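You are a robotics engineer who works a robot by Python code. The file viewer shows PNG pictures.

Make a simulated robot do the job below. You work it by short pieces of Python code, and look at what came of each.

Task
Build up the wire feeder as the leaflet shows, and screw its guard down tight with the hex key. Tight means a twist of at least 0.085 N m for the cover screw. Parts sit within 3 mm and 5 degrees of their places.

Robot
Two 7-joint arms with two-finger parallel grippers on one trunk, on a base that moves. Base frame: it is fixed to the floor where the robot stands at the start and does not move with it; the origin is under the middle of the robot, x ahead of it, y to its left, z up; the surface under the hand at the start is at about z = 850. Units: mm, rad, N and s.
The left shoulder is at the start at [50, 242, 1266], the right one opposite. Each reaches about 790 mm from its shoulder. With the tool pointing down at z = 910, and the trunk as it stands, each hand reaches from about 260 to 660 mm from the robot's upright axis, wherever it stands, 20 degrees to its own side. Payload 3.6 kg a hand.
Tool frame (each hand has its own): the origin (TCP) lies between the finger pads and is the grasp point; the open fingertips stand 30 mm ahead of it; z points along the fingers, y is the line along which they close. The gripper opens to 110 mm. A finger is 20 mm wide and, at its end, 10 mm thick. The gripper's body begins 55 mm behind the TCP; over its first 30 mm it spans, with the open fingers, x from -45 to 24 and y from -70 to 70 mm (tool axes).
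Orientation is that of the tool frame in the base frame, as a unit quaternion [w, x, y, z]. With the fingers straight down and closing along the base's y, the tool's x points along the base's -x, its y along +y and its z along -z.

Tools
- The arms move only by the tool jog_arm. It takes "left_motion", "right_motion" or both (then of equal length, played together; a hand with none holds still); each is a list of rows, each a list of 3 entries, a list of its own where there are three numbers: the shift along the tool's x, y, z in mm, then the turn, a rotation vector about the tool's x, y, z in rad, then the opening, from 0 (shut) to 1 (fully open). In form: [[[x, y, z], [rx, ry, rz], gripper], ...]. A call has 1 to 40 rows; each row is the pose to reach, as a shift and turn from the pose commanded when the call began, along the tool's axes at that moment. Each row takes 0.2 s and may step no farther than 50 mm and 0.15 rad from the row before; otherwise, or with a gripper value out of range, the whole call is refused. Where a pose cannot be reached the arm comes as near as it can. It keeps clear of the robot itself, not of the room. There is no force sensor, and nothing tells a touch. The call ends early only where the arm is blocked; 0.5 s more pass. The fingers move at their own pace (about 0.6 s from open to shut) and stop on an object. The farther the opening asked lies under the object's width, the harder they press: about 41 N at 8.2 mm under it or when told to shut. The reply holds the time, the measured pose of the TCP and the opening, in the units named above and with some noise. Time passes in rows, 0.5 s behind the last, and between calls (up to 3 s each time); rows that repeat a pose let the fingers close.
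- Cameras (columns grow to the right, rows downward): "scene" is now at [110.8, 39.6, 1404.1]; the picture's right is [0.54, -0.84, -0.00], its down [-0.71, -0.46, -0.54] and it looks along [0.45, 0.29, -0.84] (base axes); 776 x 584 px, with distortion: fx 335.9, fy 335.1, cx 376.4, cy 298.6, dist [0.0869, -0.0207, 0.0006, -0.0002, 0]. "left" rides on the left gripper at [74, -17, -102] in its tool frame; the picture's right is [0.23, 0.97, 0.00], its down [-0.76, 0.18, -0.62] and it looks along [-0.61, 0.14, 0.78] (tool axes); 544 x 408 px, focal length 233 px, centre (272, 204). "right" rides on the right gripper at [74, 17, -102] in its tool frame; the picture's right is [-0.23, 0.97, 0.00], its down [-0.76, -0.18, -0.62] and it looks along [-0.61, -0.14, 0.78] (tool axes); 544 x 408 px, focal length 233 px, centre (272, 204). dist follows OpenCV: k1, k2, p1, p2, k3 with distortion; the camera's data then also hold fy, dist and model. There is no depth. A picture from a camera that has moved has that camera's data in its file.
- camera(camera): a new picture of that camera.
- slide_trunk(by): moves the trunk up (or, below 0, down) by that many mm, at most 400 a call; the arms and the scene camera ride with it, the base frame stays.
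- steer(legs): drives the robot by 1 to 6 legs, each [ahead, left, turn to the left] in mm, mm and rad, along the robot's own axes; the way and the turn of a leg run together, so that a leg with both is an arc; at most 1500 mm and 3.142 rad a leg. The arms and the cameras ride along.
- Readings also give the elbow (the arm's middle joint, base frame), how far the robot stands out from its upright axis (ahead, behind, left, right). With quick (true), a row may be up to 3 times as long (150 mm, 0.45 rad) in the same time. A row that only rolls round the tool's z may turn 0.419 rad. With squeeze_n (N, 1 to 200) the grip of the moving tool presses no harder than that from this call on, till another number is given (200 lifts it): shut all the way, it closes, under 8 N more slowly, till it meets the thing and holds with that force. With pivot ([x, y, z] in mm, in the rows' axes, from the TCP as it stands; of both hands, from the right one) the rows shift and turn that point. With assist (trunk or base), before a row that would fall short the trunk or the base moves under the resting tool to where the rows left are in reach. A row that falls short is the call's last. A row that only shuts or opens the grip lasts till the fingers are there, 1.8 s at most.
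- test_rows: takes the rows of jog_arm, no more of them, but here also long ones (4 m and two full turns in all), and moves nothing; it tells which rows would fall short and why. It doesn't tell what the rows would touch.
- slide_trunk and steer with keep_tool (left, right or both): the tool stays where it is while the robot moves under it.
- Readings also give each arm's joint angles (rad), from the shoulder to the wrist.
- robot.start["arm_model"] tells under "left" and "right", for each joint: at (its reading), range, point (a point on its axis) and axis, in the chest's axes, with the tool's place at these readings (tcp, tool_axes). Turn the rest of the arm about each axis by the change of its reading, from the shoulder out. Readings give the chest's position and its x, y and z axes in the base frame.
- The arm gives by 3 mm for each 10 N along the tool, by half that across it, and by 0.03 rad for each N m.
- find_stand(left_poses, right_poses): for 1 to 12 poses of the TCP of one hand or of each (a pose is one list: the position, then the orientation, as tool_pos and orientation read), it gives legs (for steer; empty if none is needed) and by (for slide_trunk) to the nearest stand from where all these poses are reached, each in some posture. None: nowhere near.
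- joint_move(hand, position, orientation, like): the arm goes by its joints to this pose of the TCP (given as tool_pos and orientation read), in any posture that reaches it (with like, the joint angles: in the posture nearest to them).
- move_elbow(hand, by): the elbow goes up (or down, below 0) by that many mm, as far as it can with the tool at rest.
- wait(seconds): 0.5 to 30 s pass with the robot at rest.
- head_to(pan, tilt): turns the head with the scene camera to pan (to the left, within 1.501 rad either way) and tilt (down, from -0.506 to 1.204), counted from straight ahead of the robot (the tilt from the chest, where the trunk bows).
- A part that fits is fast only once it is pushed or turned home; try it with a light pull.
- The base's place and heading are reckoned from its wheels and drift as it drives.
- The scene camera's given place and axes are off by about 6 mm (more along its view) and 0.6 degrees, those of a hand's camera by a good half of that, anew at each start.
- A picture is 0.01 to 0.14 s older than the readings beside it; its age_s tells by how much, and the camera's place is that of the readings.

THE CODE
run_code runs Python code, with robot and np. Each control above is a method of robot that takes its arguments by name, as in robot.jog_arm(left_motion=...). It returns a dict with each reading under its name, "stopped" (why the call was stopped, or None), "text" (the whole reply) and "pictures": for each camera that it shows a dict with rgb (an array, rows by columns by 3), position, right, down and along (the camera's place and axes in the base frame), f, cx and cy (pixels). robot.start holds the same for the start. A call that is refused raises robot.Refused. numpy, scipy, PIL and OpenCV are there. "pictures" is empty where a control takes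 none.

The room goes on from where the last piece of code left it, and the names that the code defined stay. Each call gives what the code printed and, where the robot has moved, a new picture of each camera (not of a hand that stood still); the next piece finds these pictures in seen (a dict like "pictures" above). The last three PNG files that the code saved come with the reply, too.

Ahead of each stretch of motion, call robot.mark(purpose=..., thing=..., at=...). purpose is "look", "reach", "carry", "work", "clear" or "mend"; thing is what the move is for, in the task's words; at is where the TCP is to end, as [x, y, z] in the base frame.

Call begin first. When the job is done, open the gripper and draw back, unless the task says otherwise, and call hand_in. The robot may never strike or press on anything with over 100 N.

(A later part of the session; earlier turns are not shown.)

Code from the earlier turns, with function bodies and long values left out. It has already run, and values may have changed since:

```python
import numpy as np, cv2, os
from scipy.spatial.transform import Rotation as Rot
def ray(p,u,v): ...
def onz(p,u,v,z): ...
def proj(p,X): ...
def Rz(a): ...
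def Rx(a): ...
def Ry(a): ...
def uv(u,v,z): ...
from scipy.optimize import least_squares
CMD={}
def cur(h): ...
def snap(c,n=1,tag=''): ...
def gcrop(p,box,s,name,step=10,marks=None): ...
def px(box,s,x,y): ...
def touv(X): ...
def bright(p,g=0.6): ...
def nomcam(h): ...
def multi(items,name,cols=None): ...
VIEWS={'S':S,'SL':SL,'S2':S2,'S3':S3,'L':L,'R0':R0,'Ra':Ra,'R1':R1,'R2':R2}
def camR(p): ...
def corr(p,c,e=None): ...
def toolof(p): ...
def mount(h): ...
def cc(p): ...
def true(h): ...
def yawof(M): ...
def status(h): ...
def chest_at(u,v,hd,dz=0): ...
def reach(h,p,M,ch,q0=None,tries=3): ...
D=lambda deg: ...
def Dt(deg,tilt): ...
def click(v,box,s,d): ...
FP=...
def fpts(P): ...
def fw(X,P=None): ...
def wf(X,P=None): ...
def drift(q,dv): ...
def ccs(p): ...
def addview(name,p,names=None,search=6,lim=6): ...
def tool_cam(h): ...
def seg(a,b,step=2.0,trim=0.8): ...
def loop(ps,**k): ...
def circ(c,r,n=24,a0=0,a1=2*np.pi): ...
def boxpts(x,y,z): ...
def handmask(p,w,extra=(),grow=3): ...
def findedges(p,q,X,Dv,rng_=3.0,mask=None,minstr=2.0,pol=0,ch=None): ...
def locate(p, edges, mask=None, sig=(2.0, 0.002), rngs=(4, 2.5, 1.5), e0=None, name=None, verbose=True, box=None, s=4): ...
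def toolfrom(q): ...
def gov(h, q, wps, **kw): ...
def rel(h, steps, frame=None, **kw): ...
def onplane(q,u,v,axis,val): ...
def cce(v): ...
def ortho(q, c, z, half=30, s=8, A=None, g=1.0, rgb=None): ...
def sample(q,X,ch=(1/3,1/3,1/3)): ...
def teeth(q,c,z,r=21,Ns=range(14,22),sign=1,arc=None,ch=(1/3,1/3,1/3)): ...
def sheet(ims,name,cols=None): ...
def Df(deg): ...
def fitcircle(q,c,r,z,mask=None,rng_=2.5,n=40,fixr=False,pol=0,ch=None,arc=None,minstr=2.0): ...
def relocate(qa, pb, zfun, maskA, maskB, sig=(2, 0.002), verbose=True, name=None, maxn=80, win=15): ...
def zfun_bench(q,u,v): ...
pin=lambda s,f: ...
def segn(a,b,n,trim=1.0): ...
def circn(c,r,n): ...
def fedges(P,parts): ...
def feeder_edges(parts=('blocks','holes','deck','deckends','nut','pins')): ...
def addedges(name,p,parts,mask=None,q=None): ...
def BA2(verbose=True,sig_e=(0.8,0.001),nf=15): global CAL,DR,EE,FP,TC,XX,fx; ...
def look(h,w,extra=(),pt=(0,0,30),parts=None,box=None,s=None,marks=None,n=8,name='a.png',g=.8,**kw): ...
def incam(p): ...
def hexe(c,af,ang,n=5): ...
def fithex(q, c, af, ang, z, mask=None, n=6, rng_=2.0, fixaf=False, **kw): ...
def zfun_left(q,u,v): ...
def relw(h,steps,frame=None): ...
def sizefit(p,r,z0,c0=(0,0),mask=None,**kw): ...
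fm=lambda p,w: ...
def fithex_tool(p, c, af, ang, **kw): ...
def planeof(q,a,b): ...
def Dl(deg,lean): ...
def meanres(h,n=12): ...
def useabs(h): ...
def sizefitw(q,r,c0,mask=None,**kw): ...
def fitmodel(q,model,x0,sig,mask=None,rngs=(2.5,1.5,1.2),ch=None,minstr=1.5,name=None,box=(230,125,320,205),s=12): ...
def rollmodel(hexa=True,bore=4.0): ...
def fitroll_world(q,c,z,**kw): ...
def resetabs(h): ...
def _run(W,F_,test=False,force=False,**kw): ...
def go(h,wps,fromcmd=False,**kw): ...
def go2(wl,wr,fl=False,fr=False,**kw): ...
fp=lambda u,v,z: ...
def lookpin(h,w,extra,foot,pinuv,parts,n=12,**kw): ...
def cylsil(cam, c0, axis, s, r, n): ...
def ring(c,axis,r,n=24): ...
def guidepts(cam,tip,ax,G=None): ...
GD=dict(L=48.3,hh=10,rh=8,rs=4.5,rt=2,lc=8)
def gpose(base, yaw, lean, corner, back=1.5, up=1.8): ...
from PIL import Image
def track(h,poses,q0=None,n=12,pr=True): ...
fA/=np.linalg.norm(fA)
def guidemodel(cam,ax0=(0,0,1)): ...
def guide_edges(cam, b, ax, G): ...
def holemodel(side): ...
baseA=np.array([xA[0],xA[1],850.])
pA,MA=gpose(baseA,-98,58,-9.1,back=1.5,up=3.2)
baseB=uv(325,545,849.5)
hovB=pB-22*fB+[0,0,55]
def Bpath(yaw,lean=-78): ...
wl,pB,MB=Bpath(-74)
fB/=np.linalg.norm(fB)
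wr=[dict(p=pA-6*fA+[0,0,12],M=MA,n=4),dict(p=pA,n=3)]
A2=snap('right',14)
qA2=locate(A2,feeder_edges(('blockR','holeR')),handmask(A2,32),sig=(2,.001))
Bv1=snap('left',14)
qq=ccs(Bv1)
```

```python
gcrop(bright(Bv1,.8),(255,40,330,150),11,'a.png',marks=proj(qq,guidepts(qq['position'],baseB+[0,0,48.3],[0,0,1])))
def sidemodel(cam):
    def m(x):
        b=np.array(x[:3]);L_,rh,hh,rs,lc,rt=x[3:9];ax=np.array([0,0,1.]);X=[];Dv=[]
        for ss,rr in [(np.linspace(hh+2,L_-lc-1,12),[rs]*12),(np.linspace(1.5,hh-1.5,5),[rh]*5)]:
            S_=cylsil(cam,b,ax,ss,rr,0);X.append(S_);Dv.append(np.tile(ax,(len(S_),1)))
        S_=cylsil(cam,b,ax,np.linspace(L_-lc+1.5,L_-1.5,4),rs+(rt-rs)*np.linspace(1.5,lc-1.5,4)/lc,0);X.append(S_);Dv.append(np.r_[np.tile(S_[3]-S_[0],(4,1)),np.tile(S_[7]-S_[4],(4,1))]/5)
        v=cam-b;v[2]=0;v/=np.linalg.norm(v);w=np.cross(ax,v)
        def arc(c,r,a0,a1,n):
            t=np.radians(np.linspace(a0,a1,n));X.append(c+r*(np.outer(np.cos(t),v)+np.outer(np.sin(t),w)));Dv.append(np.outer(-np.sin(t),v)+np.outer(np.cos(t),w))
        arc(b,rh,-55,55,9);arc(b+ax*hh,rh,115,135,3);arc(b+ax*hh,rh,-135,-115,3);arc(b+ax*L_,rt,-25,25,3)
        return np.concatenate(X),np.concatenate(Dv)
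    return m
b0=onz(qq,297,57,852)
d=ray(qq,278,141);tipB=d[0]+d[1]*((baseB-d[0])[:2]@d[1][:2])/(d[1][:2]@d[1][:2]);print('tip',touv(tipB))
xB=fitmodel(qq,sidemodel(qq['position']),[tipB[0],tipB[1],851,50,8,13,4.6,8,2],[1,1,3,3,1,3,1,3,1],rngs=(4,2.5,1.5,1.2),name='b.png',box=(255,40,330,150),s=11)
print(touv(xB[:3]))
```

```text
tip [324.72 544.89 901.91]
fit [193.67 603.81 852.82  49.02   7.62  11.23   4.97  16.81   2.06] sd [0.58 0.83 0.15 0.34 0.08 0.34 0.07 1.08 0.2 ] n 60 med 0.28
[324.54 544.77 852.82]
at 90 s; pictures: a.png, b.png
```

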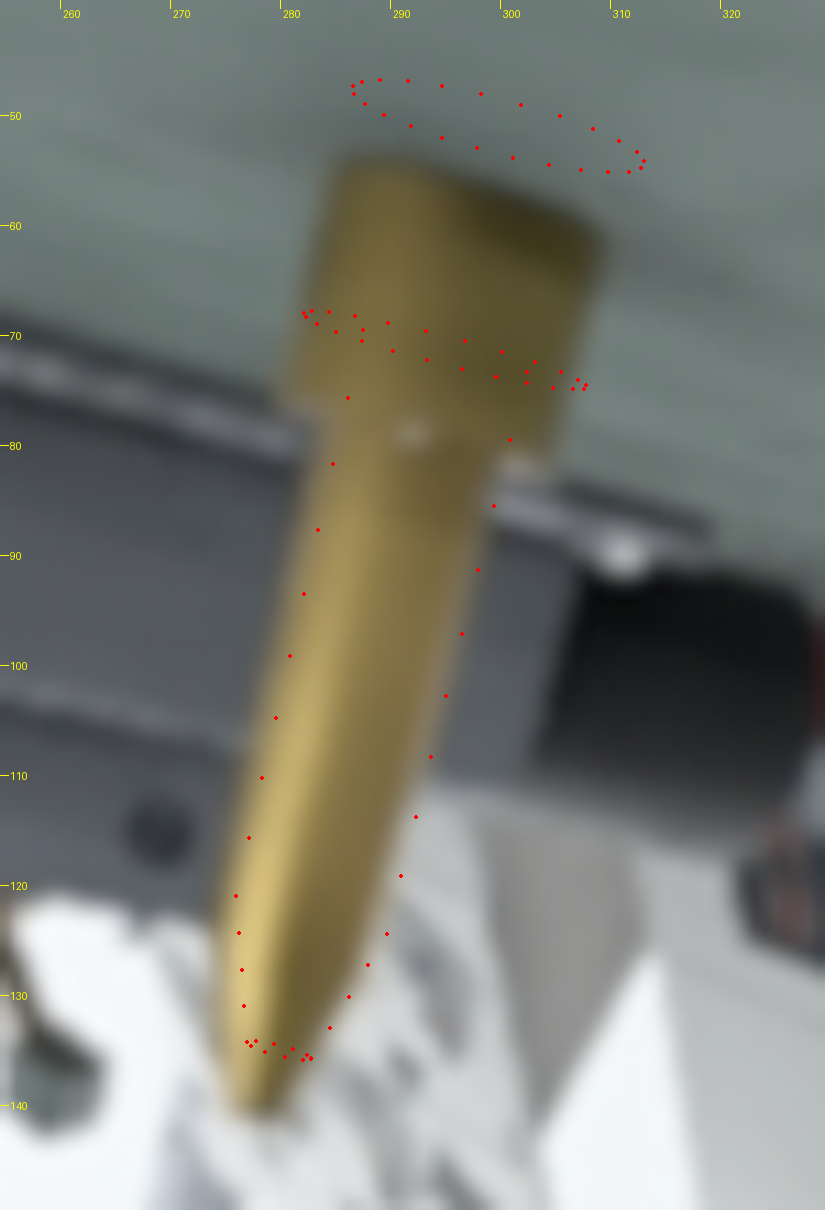

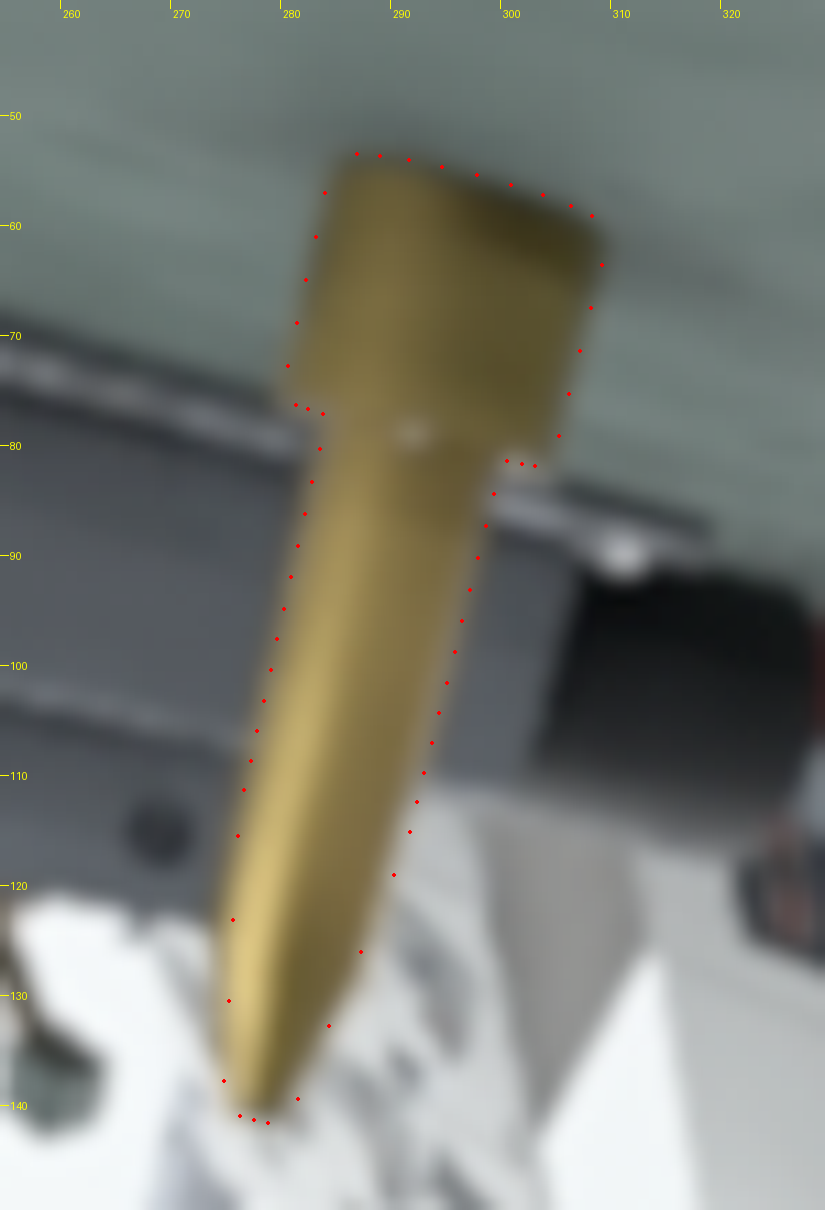

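```python
xB=fitmodel(qq,sidemodel(qq['position']),[*xB[:3],49,7.7,11.5,4.8,8,2],[1,1,3,3,1,3,1,1,.5],rngs=(2,1.5,1.2),name='b.png',box=(255,40,330,150),s=11)
GD.update(L=49,hh=11.5,rh=7.8,rs=4.75)
xA2=fitmodel(qA2,guidemodel(qA2['position']),[*baseA,49,7.8,11.5,4.75],[3,3,1,.5,.2,.5,.15],name='a.png',box=(245,135,305,200),s=16)
t,M=toolfrom(qA2);print('base in tool',M.T@(xA2[:3]-t))
p2,M2=gpose(xA2[:3],-98,58,-9.1,back=1.5,up=2.0);print('move',p2-t,'rot',np.degrees(Rot.from_matrix(M2@M.T).as_rotvec()))
# finger model overlay for a check
def fingerpts(w):
    o=[]
    for s in(1,-1):
        o+=[(x,s*w/2,30) for x in np.linspace(-9.1,9.1,7)]+[(9.1,s*(w/2+y),30) for y in (3,6,9)]+[(9.3,s*w/2,z) for z in (20,10,0)]
    return np.array(o,float)
multi([(bright(A2,.8),(210,130,340,210),6,proj(tool_cam('right'),fingerpts(32))),(bright(Bv1,.8),(210,130,340,210),6,proj(tool_cam('left'),fingerpts(32.6)))],'c.png',1)
```

```text
fit [193.6  603.82 852.84  49.09   7.62  11.22   4.77  11.06   1.52] sd [0.57 0.81 0.15 0.34 0.08 0.33 0.09 0.87 0.22] n 60 med 0.38
fit [454.17 175.53 849.92  48.8    7.95  11.29   4.76] sd [0.15 0.45 0.84 0.35 0.09 0.35 0.06] n 59 med 0.16
base in tool [-12.58   1.73  31.57]
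move [ 1.92  1.08 -1.81] rot [0.08 0.33 0.34]
at 90 s; pictures: b.png, a.png, c.png
```

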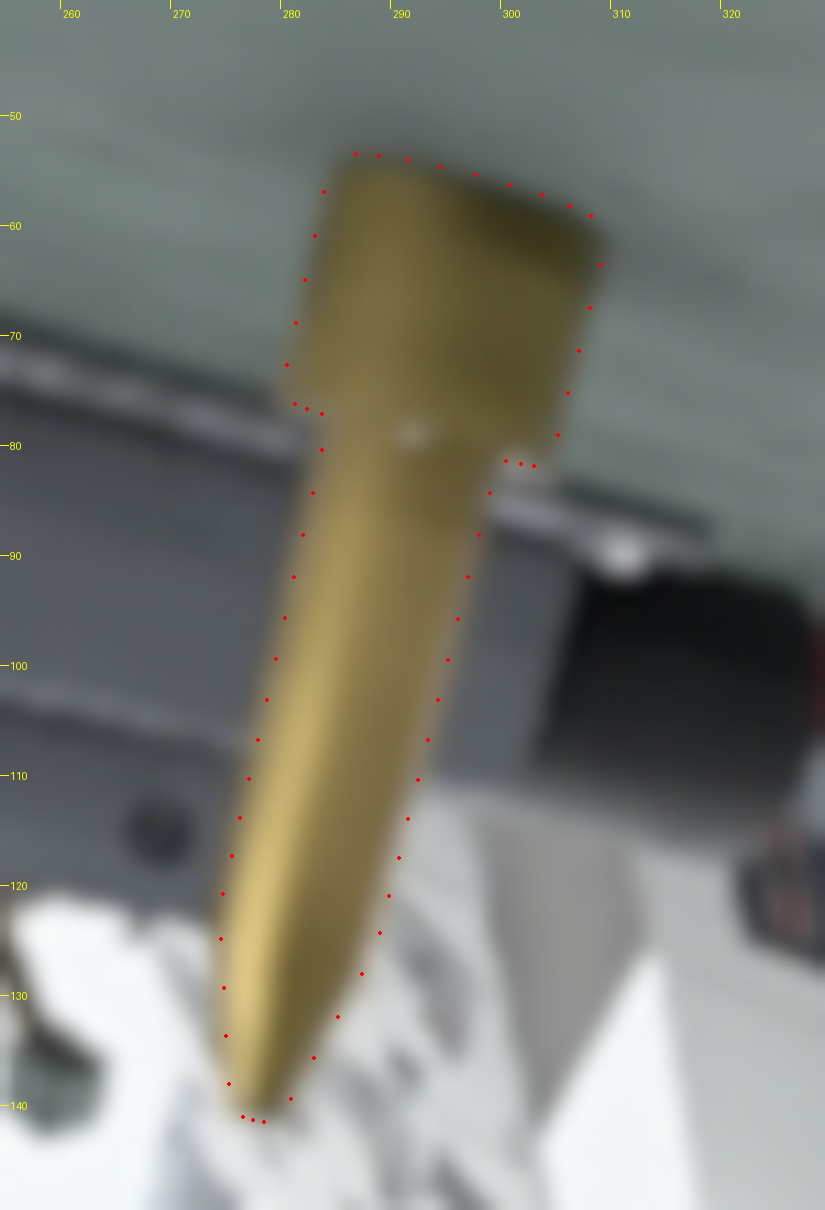

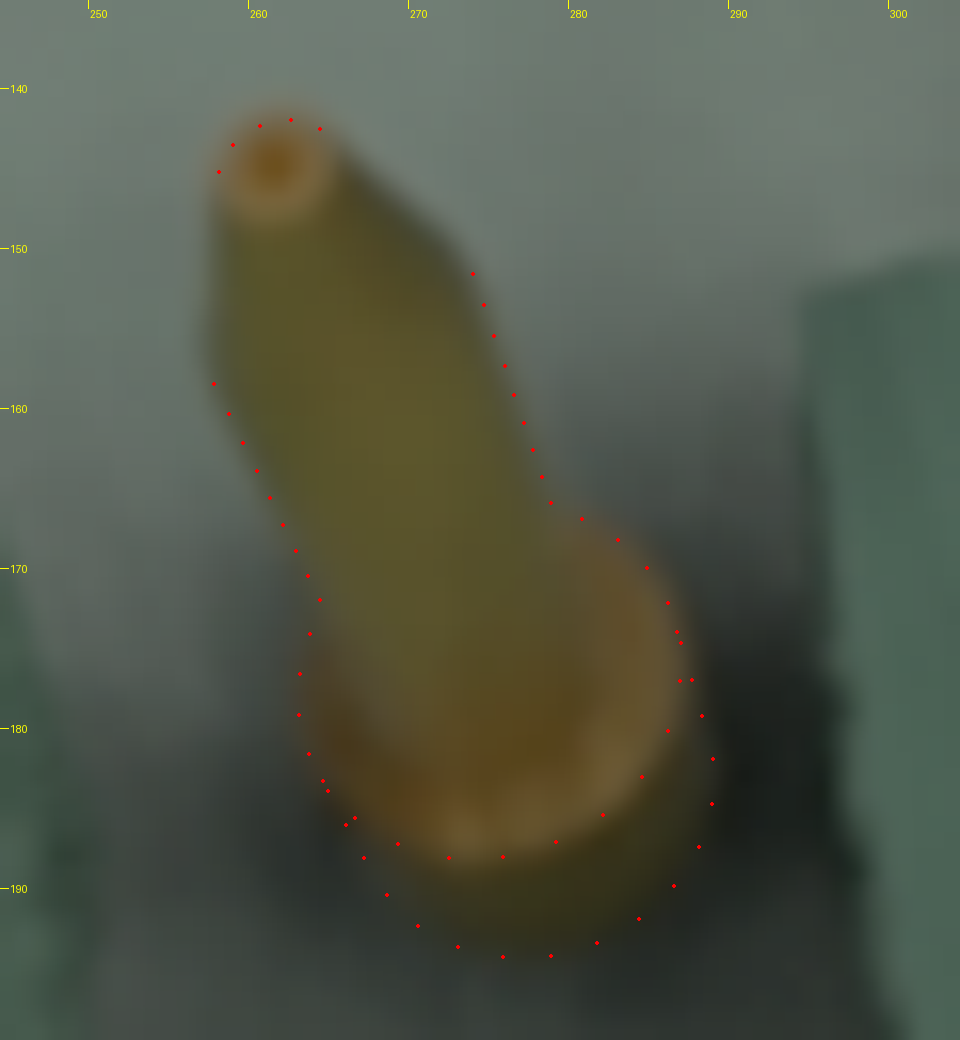

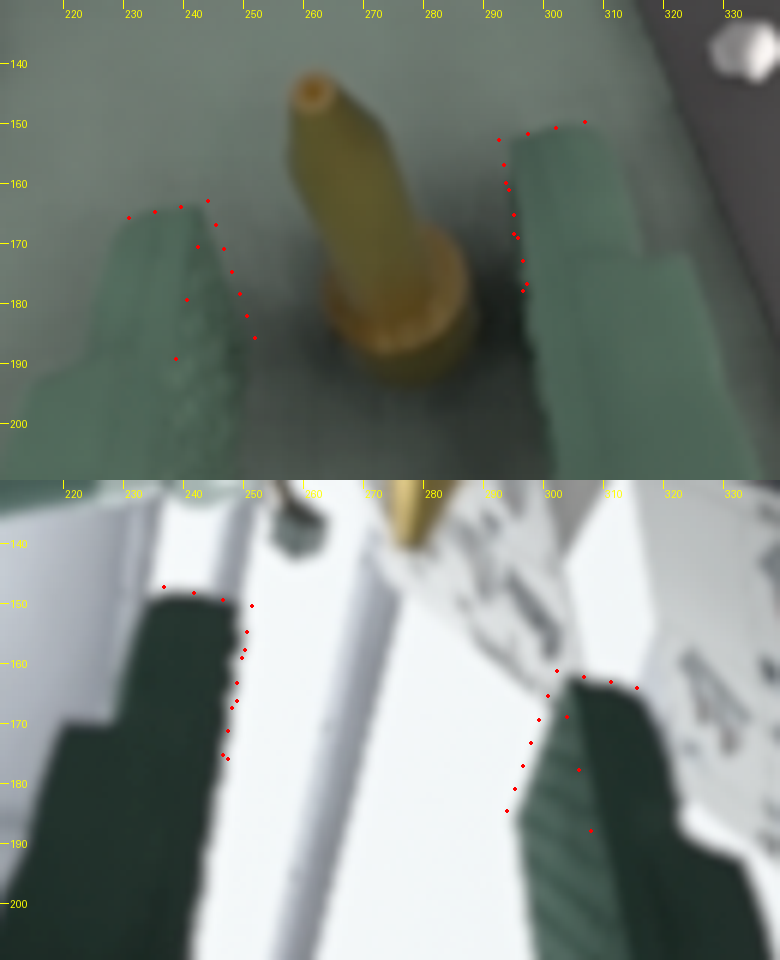

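```python
baseB=xB[:3].copy();pB,MB=gpose(baseB,-74,-78,9.1,back=4,up=2.8)
CMD['left']=toolof(Bv1);CMD['right']=toolfrom(qA2)
wl=[dict(p=pB-8*fB+[0,0,14],M=MB,n=2),dict(p=pB,n=2),dict(n=3)]
wr=[dict(p=p2,M=M2,n=1),dict(n=1),dict(g=0,n=1),dict(n=4)]
robot.mark(purpose='reach',thing='wire guides',at=[float(a) for a in p2])
go2(wl,wr,True,True)
A3=snap('right',14);Bv2=snap('left',14);qq2=ccs(Bv2)
gcrop(bright(A3,.8),(210,110,340,220),9,'a.png')
gcrop(bright(Bv2,.8),(190,130,360,270),7,'b.png',marks=proj(qq2,guidepts(qq2['position'],baseB+[0,0,49],[0,0,1])))
```

```text
left true [183.87 626.58 869.74] yaw -61.51 | off [ 1.51  2.17 -1.03] deg [-0.1  -0.41 -0.13] | read-true [-0.27 -0.28  0.46] w 32.6 q [ 0.18  1.41 -1.74  1.69  0.3   1.41 -0.64] t 91.3
     abs residual [-1.35 -5.37  0.23]
right true [454.84 158.2  875.83] yaw -85.26 | off [-0.87  1.72  0.29] deg [-0.05  0.2   0.12] | read-true [ 2.06 -0.6  -0.73] w 14.8 q [ 0.99  0.56 -1.42  1.15 -1.19  1.18 -2.04] t 91.3
     abs residual [-1.81  1.71  3.04]
at 91 s; pictures: scene, right, left, a.png, b.png
```

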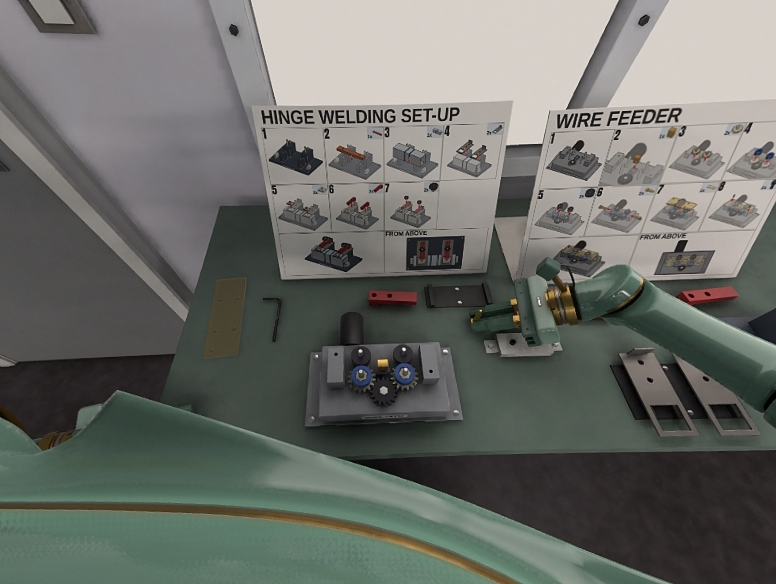

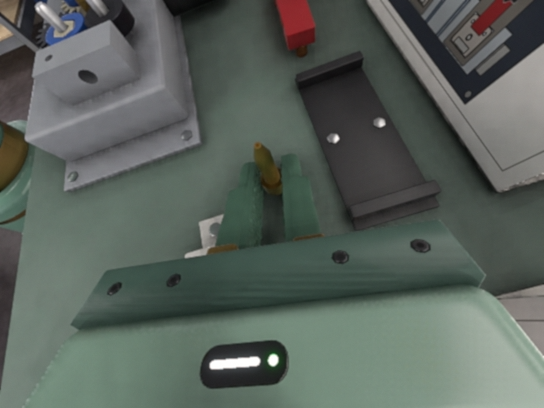

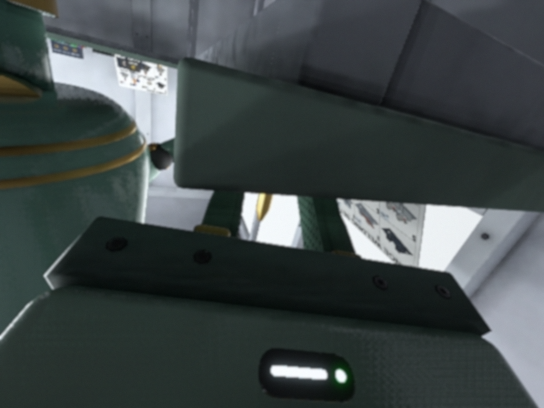

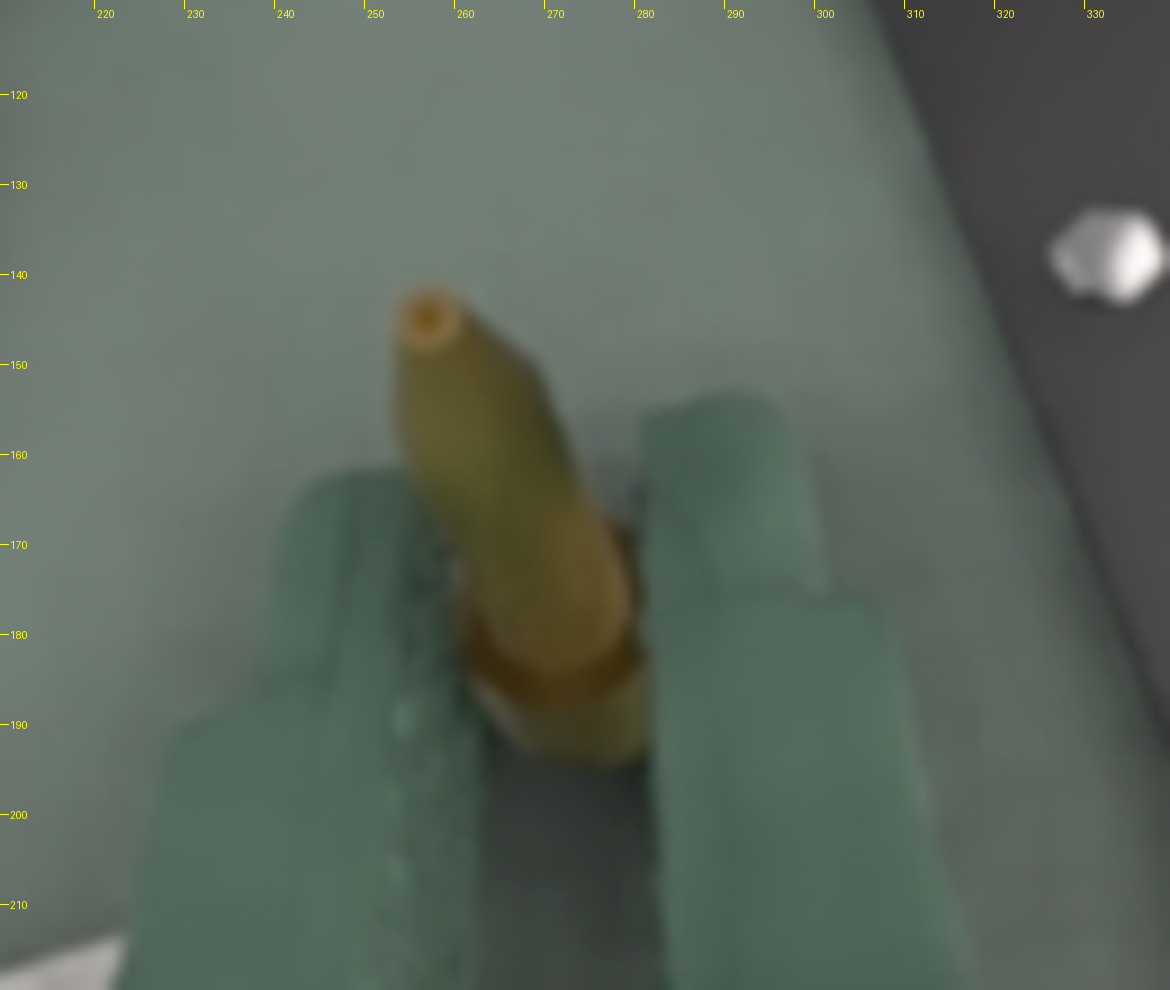

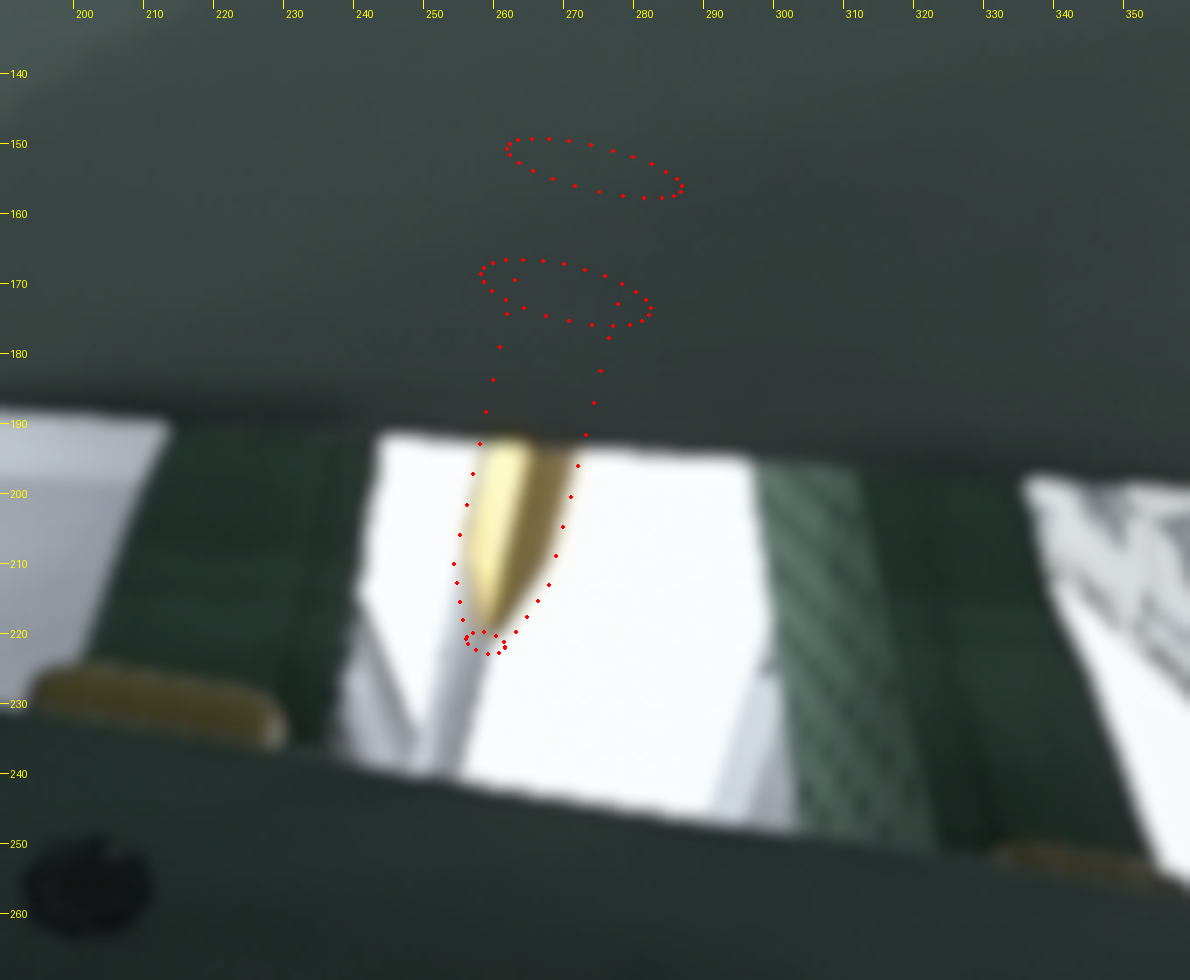

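```python
def heldmodel(h,ax0,mode):
    cam=tool_cam(h)['position'];ax0=np.array(ax0,float)
    def m(x):
        b=np.array(x[:3]);ax=Rx(np.radians(x[3]))@Ry(np.radians(x[4]))@ax0;G=GD;X=[];Dv=[]
        S_=cylsil(cam,b,ax,np.linspace(G['hh']+mode.get('s0',8),G['L']-G['lc']-1,10),[G['rs']]*10,0);X.append(S_);Dv.append(np.tile(ax,(len(S_),1)))
        v=cam-b;v=v-ax*(v@ax);v/=np.linalg.norm(v);w=np.cross(ax,v)
        def arc(c,r,a0,a1,n):
            t=np.radians(np.linspace(a0,a1,n));X.append(c+r*(np.outer(np.cos(t),v)+np.outer(np.sin(t),w)));Dv.append(np.outer(-np.sin(t),v)+np.outer(np.cos(t),w))
        for s,r,a0,a1,n in mode['arcs']: arc(b+ax*s,r,a0,a1,n)
        return np.concatenate(X),np.concatenate(Dv)
    return m
qA3=locate(A3,feeder_edges(('blockR','holeR')),handmask(A3,15),sig=(2,.001));t,M=toolfrom(qA3)
axA=M.T@[0,0,1];b0=M.T@(xA2[:3]-t);b0[1]=0;print(b0,axA)
modeA=dict(arcs=[(0,8,-40,40,6),(11.5,8,-50,50,8),(49,2,110,250,7)],s0=12)
xh=fitmodel(incam(A3),heldmodel('right',axA,modeA),[*b0,0,0],[1,.5,1,1,1],name='a.png',box=(240,135,300,205),s=15)
bA=xh[:3];axA=Rx(np.radians(xh[3]))@Ry(np.radians(xh[4]))@axA;tipAt=bA+49*axA;print('tip in tool',tipAt,axA)
def align(ax,d,M0):
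    a=M0@ax;v=np.cross(a,d);return Rot.from_rotvec(v/np.linalg.norm(v)*np.arcsin(np.linalg.norm(v))).as_matrix()@M0
VV=Rz(FP['a'])@[0,1,0]
MiA=align(axA,VV,Dl(-90,-32));piA=fw([0,-FP['vo']-7,903.3])-MiA@tipAt;print(wf(piA),np.degrees(Rot.from_matrix(MiA@Dl(-90,-32).T).as_rotvec()))
tl,Ml=toolof(Bv2);print('B base in left tool',Ml.T@(baseB-tl),'want',MB.T@(baseB-pB))
CMD['right']=(t,M);CMD['left']=(tl,Ml)
wr=[dict(p=t+[0,0,30],n=2),dict(p=fw([60,-185,945]),M=Dl(-95,22),n=5),dict(p=piA+Rz(FP['a'])@[10,-16,10],M=Dl(-91,-22),n=6),dict(p=piA,M=MiA,n=2)]
pB2=pB+[0,0,-0.8]
wl=[dict(p=pB2,M=MB,n=1),dict(n=1),dict(g=0,n=1),dict(n=5),dict(p=pB2+[0,0,25],n=2),dict(p=pB2+[0,0,62]+uv(10,0,0),n=2)]
go2(wl,wr,True,True,test=True)
```

```text
locate: n 64 med|r| 0.07 e [ 0.63 -2.08  0.38] [-0.02  0.02 -0.  ]
[-11.93   0.    30.46] [ 0.85 -0.   -0.53]
fit [-11.86  -0.48  31.21   1.39   0.45] sd [0.52 0.18 0.64 0.53 0.41] n 39 med 0.11
tip in tool [29.47 -0.03  4.89] [ 0.84  0.01 -0.54]
[   0.23 -114.32  923.25] [-0.48 -0.11  0.53]
B base in left tool [11.54 -2.4  27.56] want [12.67 -0.   26.67]
[12, 15] every row is in reach
at 91 s; pictures: scene, a.png
```

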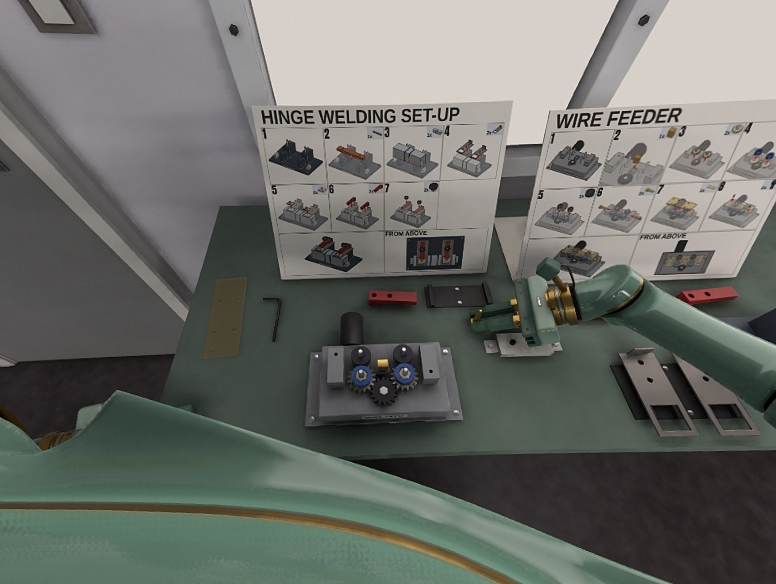

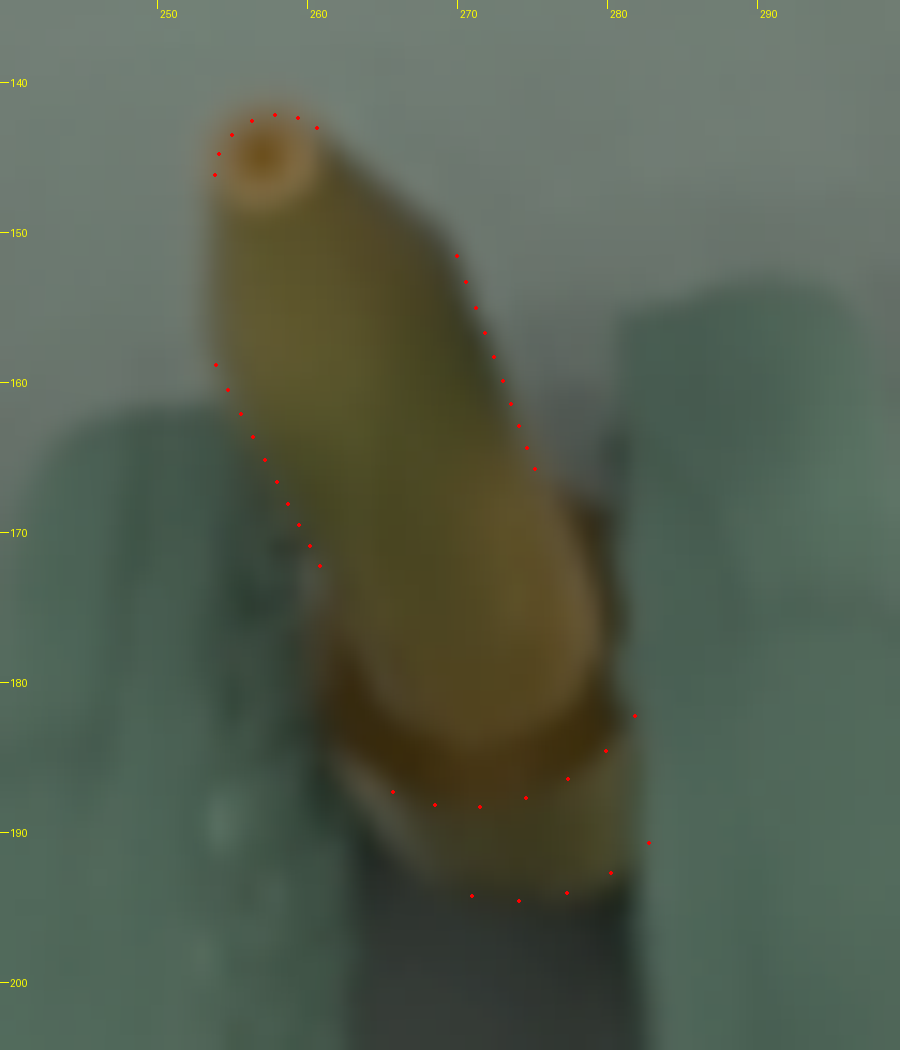

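```python
robot.mark(purpose='carry',thing='wire guide',at=[float(a) for a in piA])
go2(wl,wr,True,True)
def gbox(b,ax): return np.r_[ring(b,ax,9,8)[0],ring(b+ax*12,ax,9,8)[0],ring(b+ax*50,ax,5,8)[0]]
A4,qA4=look('right',15,[gbox(bA,axA)],tipAt,parts=('blockR','holeR','pinBR','pinFR','nut'),n=14,box=(170,60,380,240),s=6,marks=[[16.5,-34,FP['zp']],[-16.5,-34,FP['zp']],[-17.1,-73,915.1]])
Bv3=snap('left',14);gcrop(bright(Bv3,.8),(210,130,340,250),9,'b.png')
```

```text
left true [192.53 625.69 932.58] yaw -61.03 | off [ 0.43 -0.97  0.6 ] deg [-0.12  0.23  0.35] | read-true [ 1.77  0.11 -1.78] w 14.6 q [ 0.19  1.61 -1.7   1.92  0.31  1.33 -0.58] t 95.5
     abs residual [-0.88 -5.98  0.82]
right true [345.8  219.89 921.7 ] yaw -76.92 | off [-0.09  2.77 -1.55] deg [ 0.07 -0.17 -0.07] | read-true [ 0.7  -0.59 -2.1 ] w 14.8 q [ 1.68 -0.16 -2.24  1.7  -2.21  1.76 -0.58] t 95.5
     abs residual [-1.03  2.64  2.17]
locate: n 60 med|r| 0.41 e [-0.07 -1.08  0.5 ] [ 1.71 -0.    0.01]
point in feeder frame [  0.76 -88.4  899.31] yaw rel -89.55 lean [  0.72 -29.33]
at 96 s; pictures: scene, right, left, a.png, b.png
```

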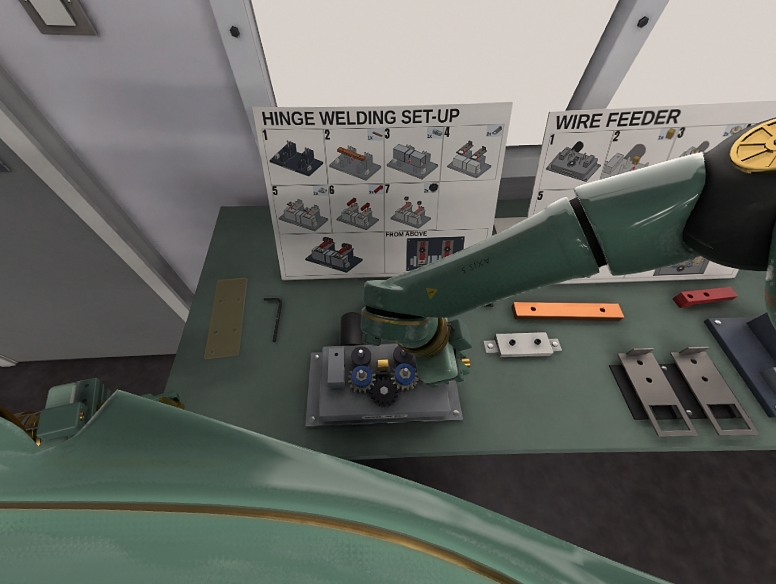

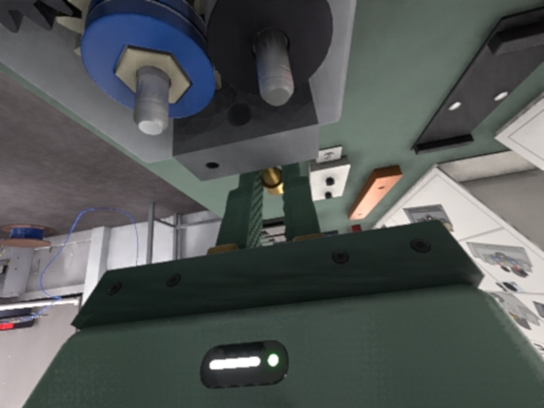

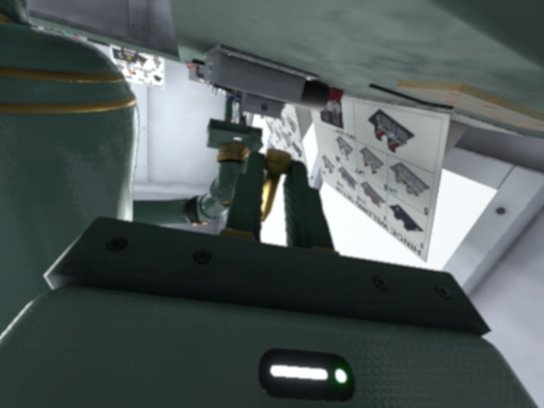

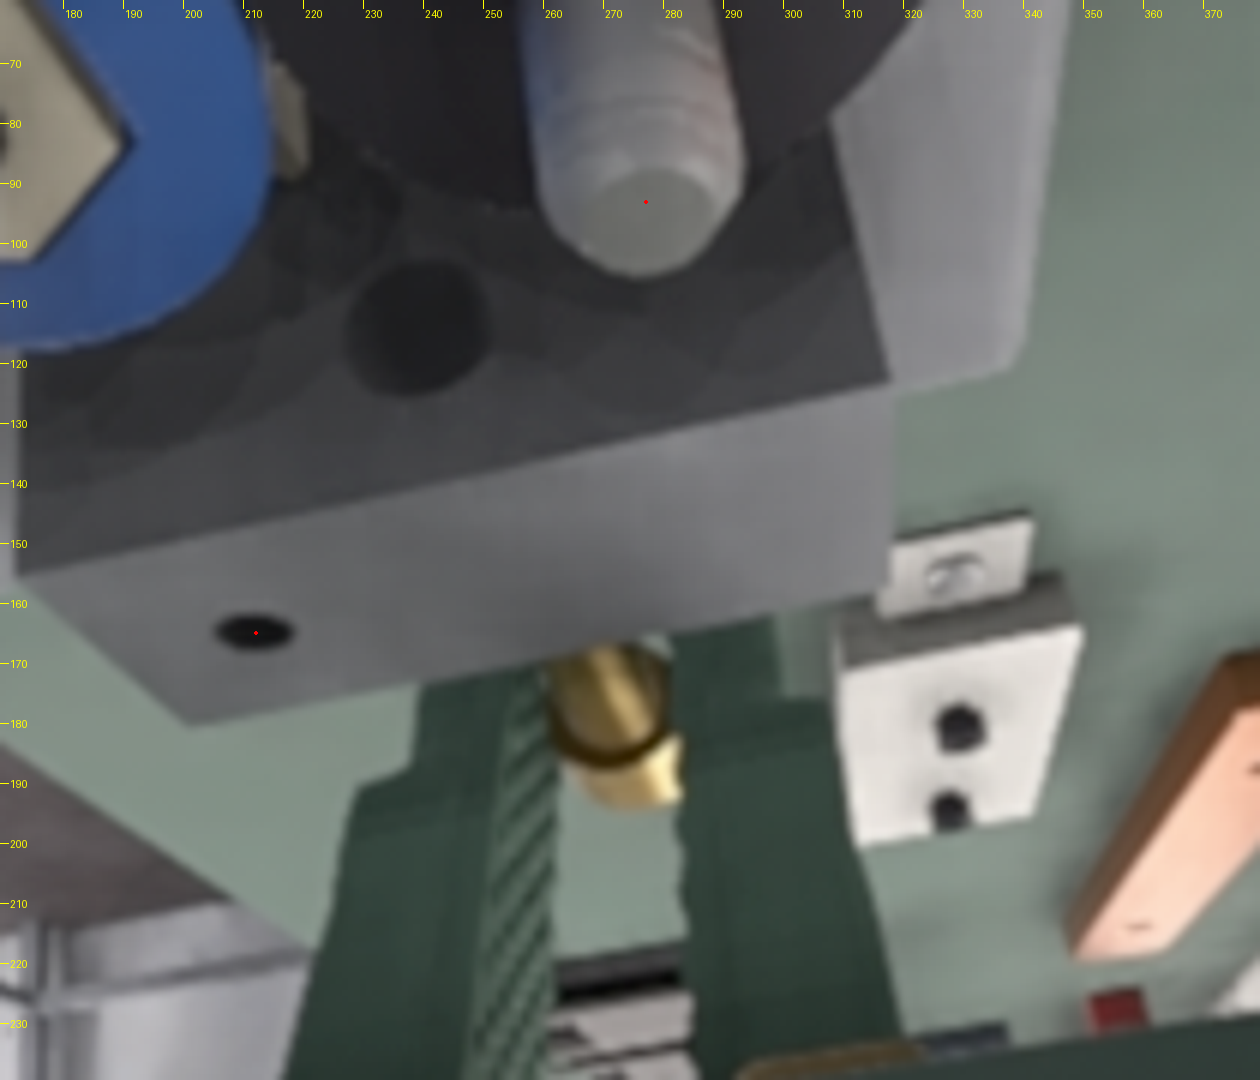

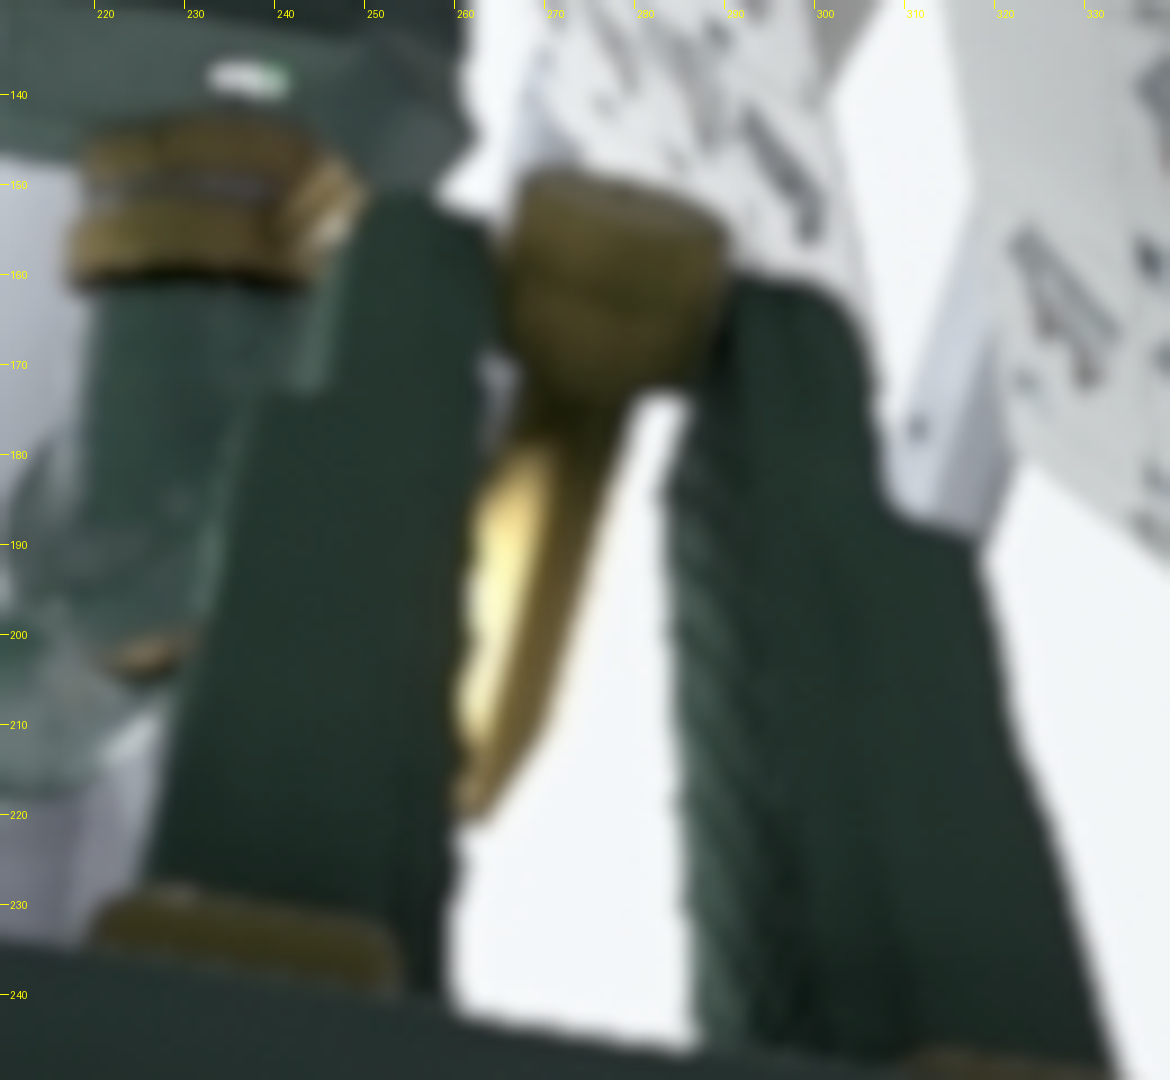

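```python
def pnp(p,XU,sig=(3,.002),pr=True):
    base=ccs(p);X=fw(np.array([a for a,b in XU],float));U=np.array([b for a,b in XU],float);mk=lambda e:corr(base,np.zeros(6),e)
    so=least_squares(lambda e:np.r_[((proj(mk(e),X)-U)/0.5).ravel(),e/np.r_[[sig[0]]*3,[sig[1]]*3]],np.zeros(6),x_scale=[1,1,1,.005,.005,.005]);q=mk(so.x);q['e']=so.x
    if pr: print('pnp e',so.x[:3],np.degrees(so.x[3:]),'res',np.round(proj(q,X)-U,1).tolist())
    return q
bx=(170,60,380,240);zb=FP['zb'];vi=FP['vi'];vo=FP['vo'];ub=FP['ub']
XU=[((-ub,-vi,zb),px(bx,6,17,576)),((ub,-vi,zb),px(bx,6,892,382)),((-ub,-vo,zb),px(bx,6,190,726)),((ub,-vo,zb),px(bx,6,890,587)),((-17.07,-72.98,zb),px(bx,6,256,633)),((0,-vi,903),px(bx,6,418,327)),((16.5,-34,FP['zp']),px(bx,6,645,221))]
q=pnp(A4,XU);t,M=toolfrom(q);print(wf(t+M@tipAt),Rz(-FP['a'])@M@axA)
def refine(p,q0,E,mask,sig=(3,.002),rngs=(3,2,1.5),name=None,box=None,s=5):
    X,Dv=E;base=ccs(p);mk=lambda e:corr(base,np.zeros(6),e);e=np.array(q0.get('e',np.zeros(6)),float)
    for r_ in rngs:
        f=findedges(p,mk(e),X,Dv,r_,mask);I=[a[0] for a in f];U=np.array([a[1] for a in f]);N=np.array([a[2] for a in f]);w=np.clip(np.array([a[3] for a in f])/8,0.3,1)
        def fun(e):
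            r=((proj(mk(e),X[I])-U)*N).sum(1)*w/0.5
            return np.r_[np.sign(r)*np.sqrt(np.log1p(r*r)),e/np.r_[[sig[0]]*3,[sig[1]]*3]]
        e=least_squares(fun,e,x_scale=[1,1,1,.005,.005,.005]).x
    q=mk(e);q['e']=e;print('refine n',len(I),'med %.2f'%np.median(np.abs(((proj(q,X[I])-U)*N).sum(1))),e[:3],np.degrees(e[3:]))
    if name: gcrop(bright(p,.7),box,s,name,marks=proj(q,X[I]))
    return q
def cat(*Es): return np.concatenate([e[0] for e in Es]),np.concatenate([e[1] for e in Es])
def gholeE(v,r=4.9):
    X,Dv=ring([0,v,903],[0,1,0],r,20);return fw(X),Dv@Rz(FP['a']).T
ER=cat(fedges(FP,('blockR','holeR')),gholeE(-vi))
qA4=refine(A4,q,ER,None,name='a.png',box=(120,60,380,240),s=5);t,M=toolfrom(qA4);print(wf(t+M@tipAt),Rz(-FP['a'])@M@axA)
print('pins',wf(onz(qA4,*px(bx,6,645,221),FP['zp'])),wf(onz(qA4,151.5,127.5,FP['zp'])))
print('finger corner',wf(t+M@[9.1,0,30]))
```

```text
pnp e [ 0.03  0.56 -1.52] [ 0.16  0.02 -0.02] res [[-0.6, -0.1], [-0.1, -0.6], [0.0, 0.4], [0.3, -0.4], [0.0, -0.6], [0.0, -0.5], [0.2, 1.2]]
[  0.75 -88.63 899.97] [0. 1. 0.]
refine n 73 med 0.41 [-0.12 -2.44 -4.91] [ 0.01 -0.06  0.  ]
[  0.03 -91.71 896.83] [0. 1. 0.]
pins [ 15.88 -33.23 925.6 ] [-14.32 -33.34 925.6 ]
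finger corner [   0.35 -122.37  886.58]
at 96 s; pictures: a.png
```

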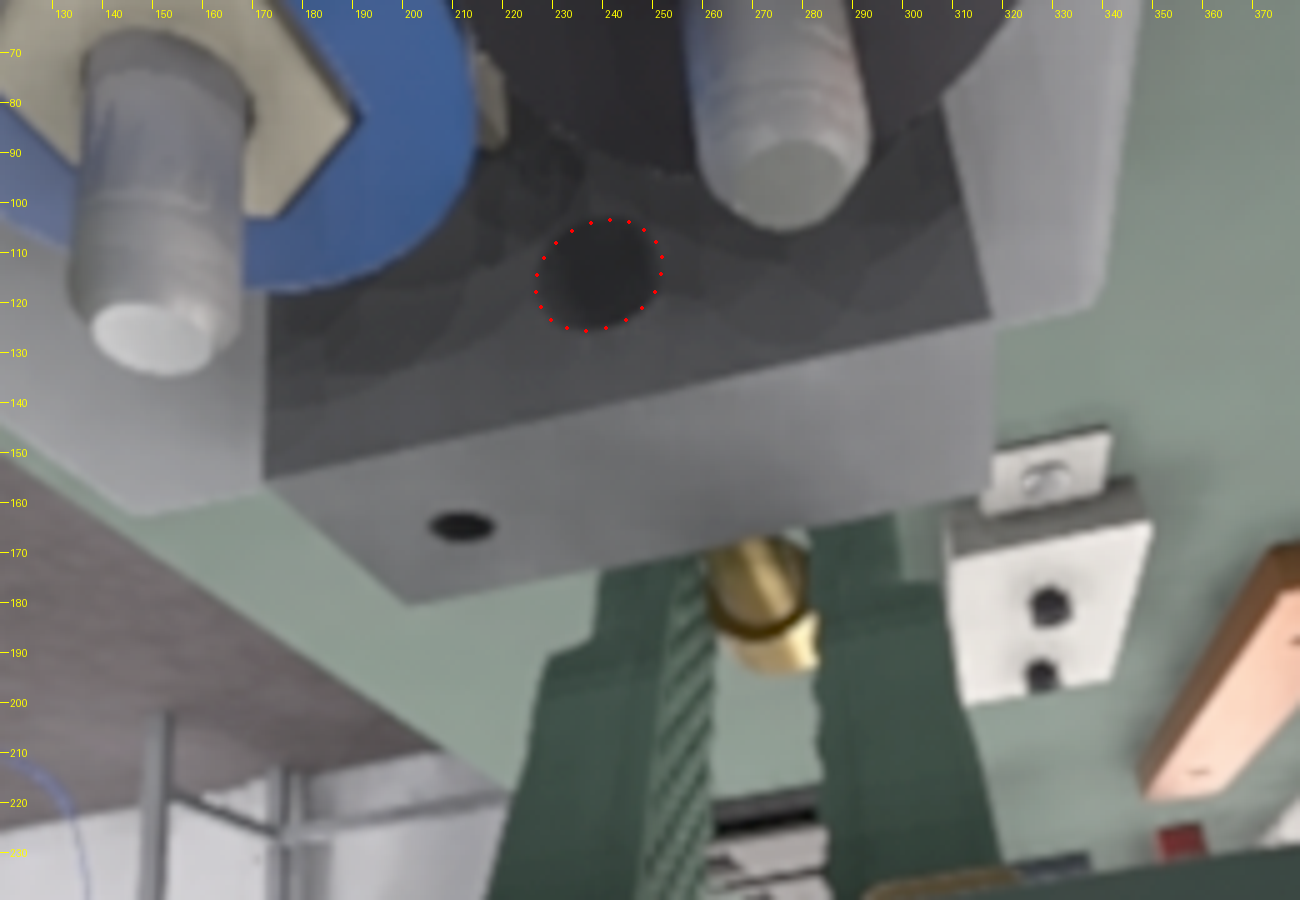

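```python
def fE(parts):
    X,Dv=fedges(FP,parts);return fw(X),Dv@Rz(FP['a']).T
ER=cat(fE(('blockR','holeR')),gholeE(-vi))
qA4=refine(A4,q,ER,None,name='a.png',box=(120,60,380,240),s=5);t,M=toolfrom(qA4);print(wf(t+M@tipAt),Rz(-FP['a'])@M@axA)
print('pins',wf(onz(qA4,*px(bx,6,645,221),FP['zp'])),wf(onz(qA4,151.5,127.5,FP['zp'])))
print('finger corner',wf(t+M@[9.1,0,30]))
ER2=cat(ER,fE(('pinBR','pinFR')))
q2_=refine(A4,q,ER2,None);t2,M2_=toolfrom(q2_);print(wf(t2+M2_@tipAt))
tt=[true('right') for i in range(6)];print(np.mean([wf(a+b@tipAt) for a,b in tt],0), wf(cur('right')[0]+cur('right')[1]@tipAt))
```

```text
refine n 84 med 0.18 [ 0.04  0.62 -2.1 ] [-0.01  0.07  0.01]
[  0.72 -88.76 899.67] [0. 1. 0.]
pins [ 16.5 -33.2 925.6] [-15.94 -33.4  925.6 ]
finger corner [   1.02 -119.43  889.42]
refine n 107 med 0.31 [ 0.15  0.02 -1.83] [0.28 0.15 0.01]
[  0.66 -89.01 899.44]
[  0.6  -89.36 901.76] [  1.12 -90.05 899.7 ]
at 96 s; pictures: a.png
```

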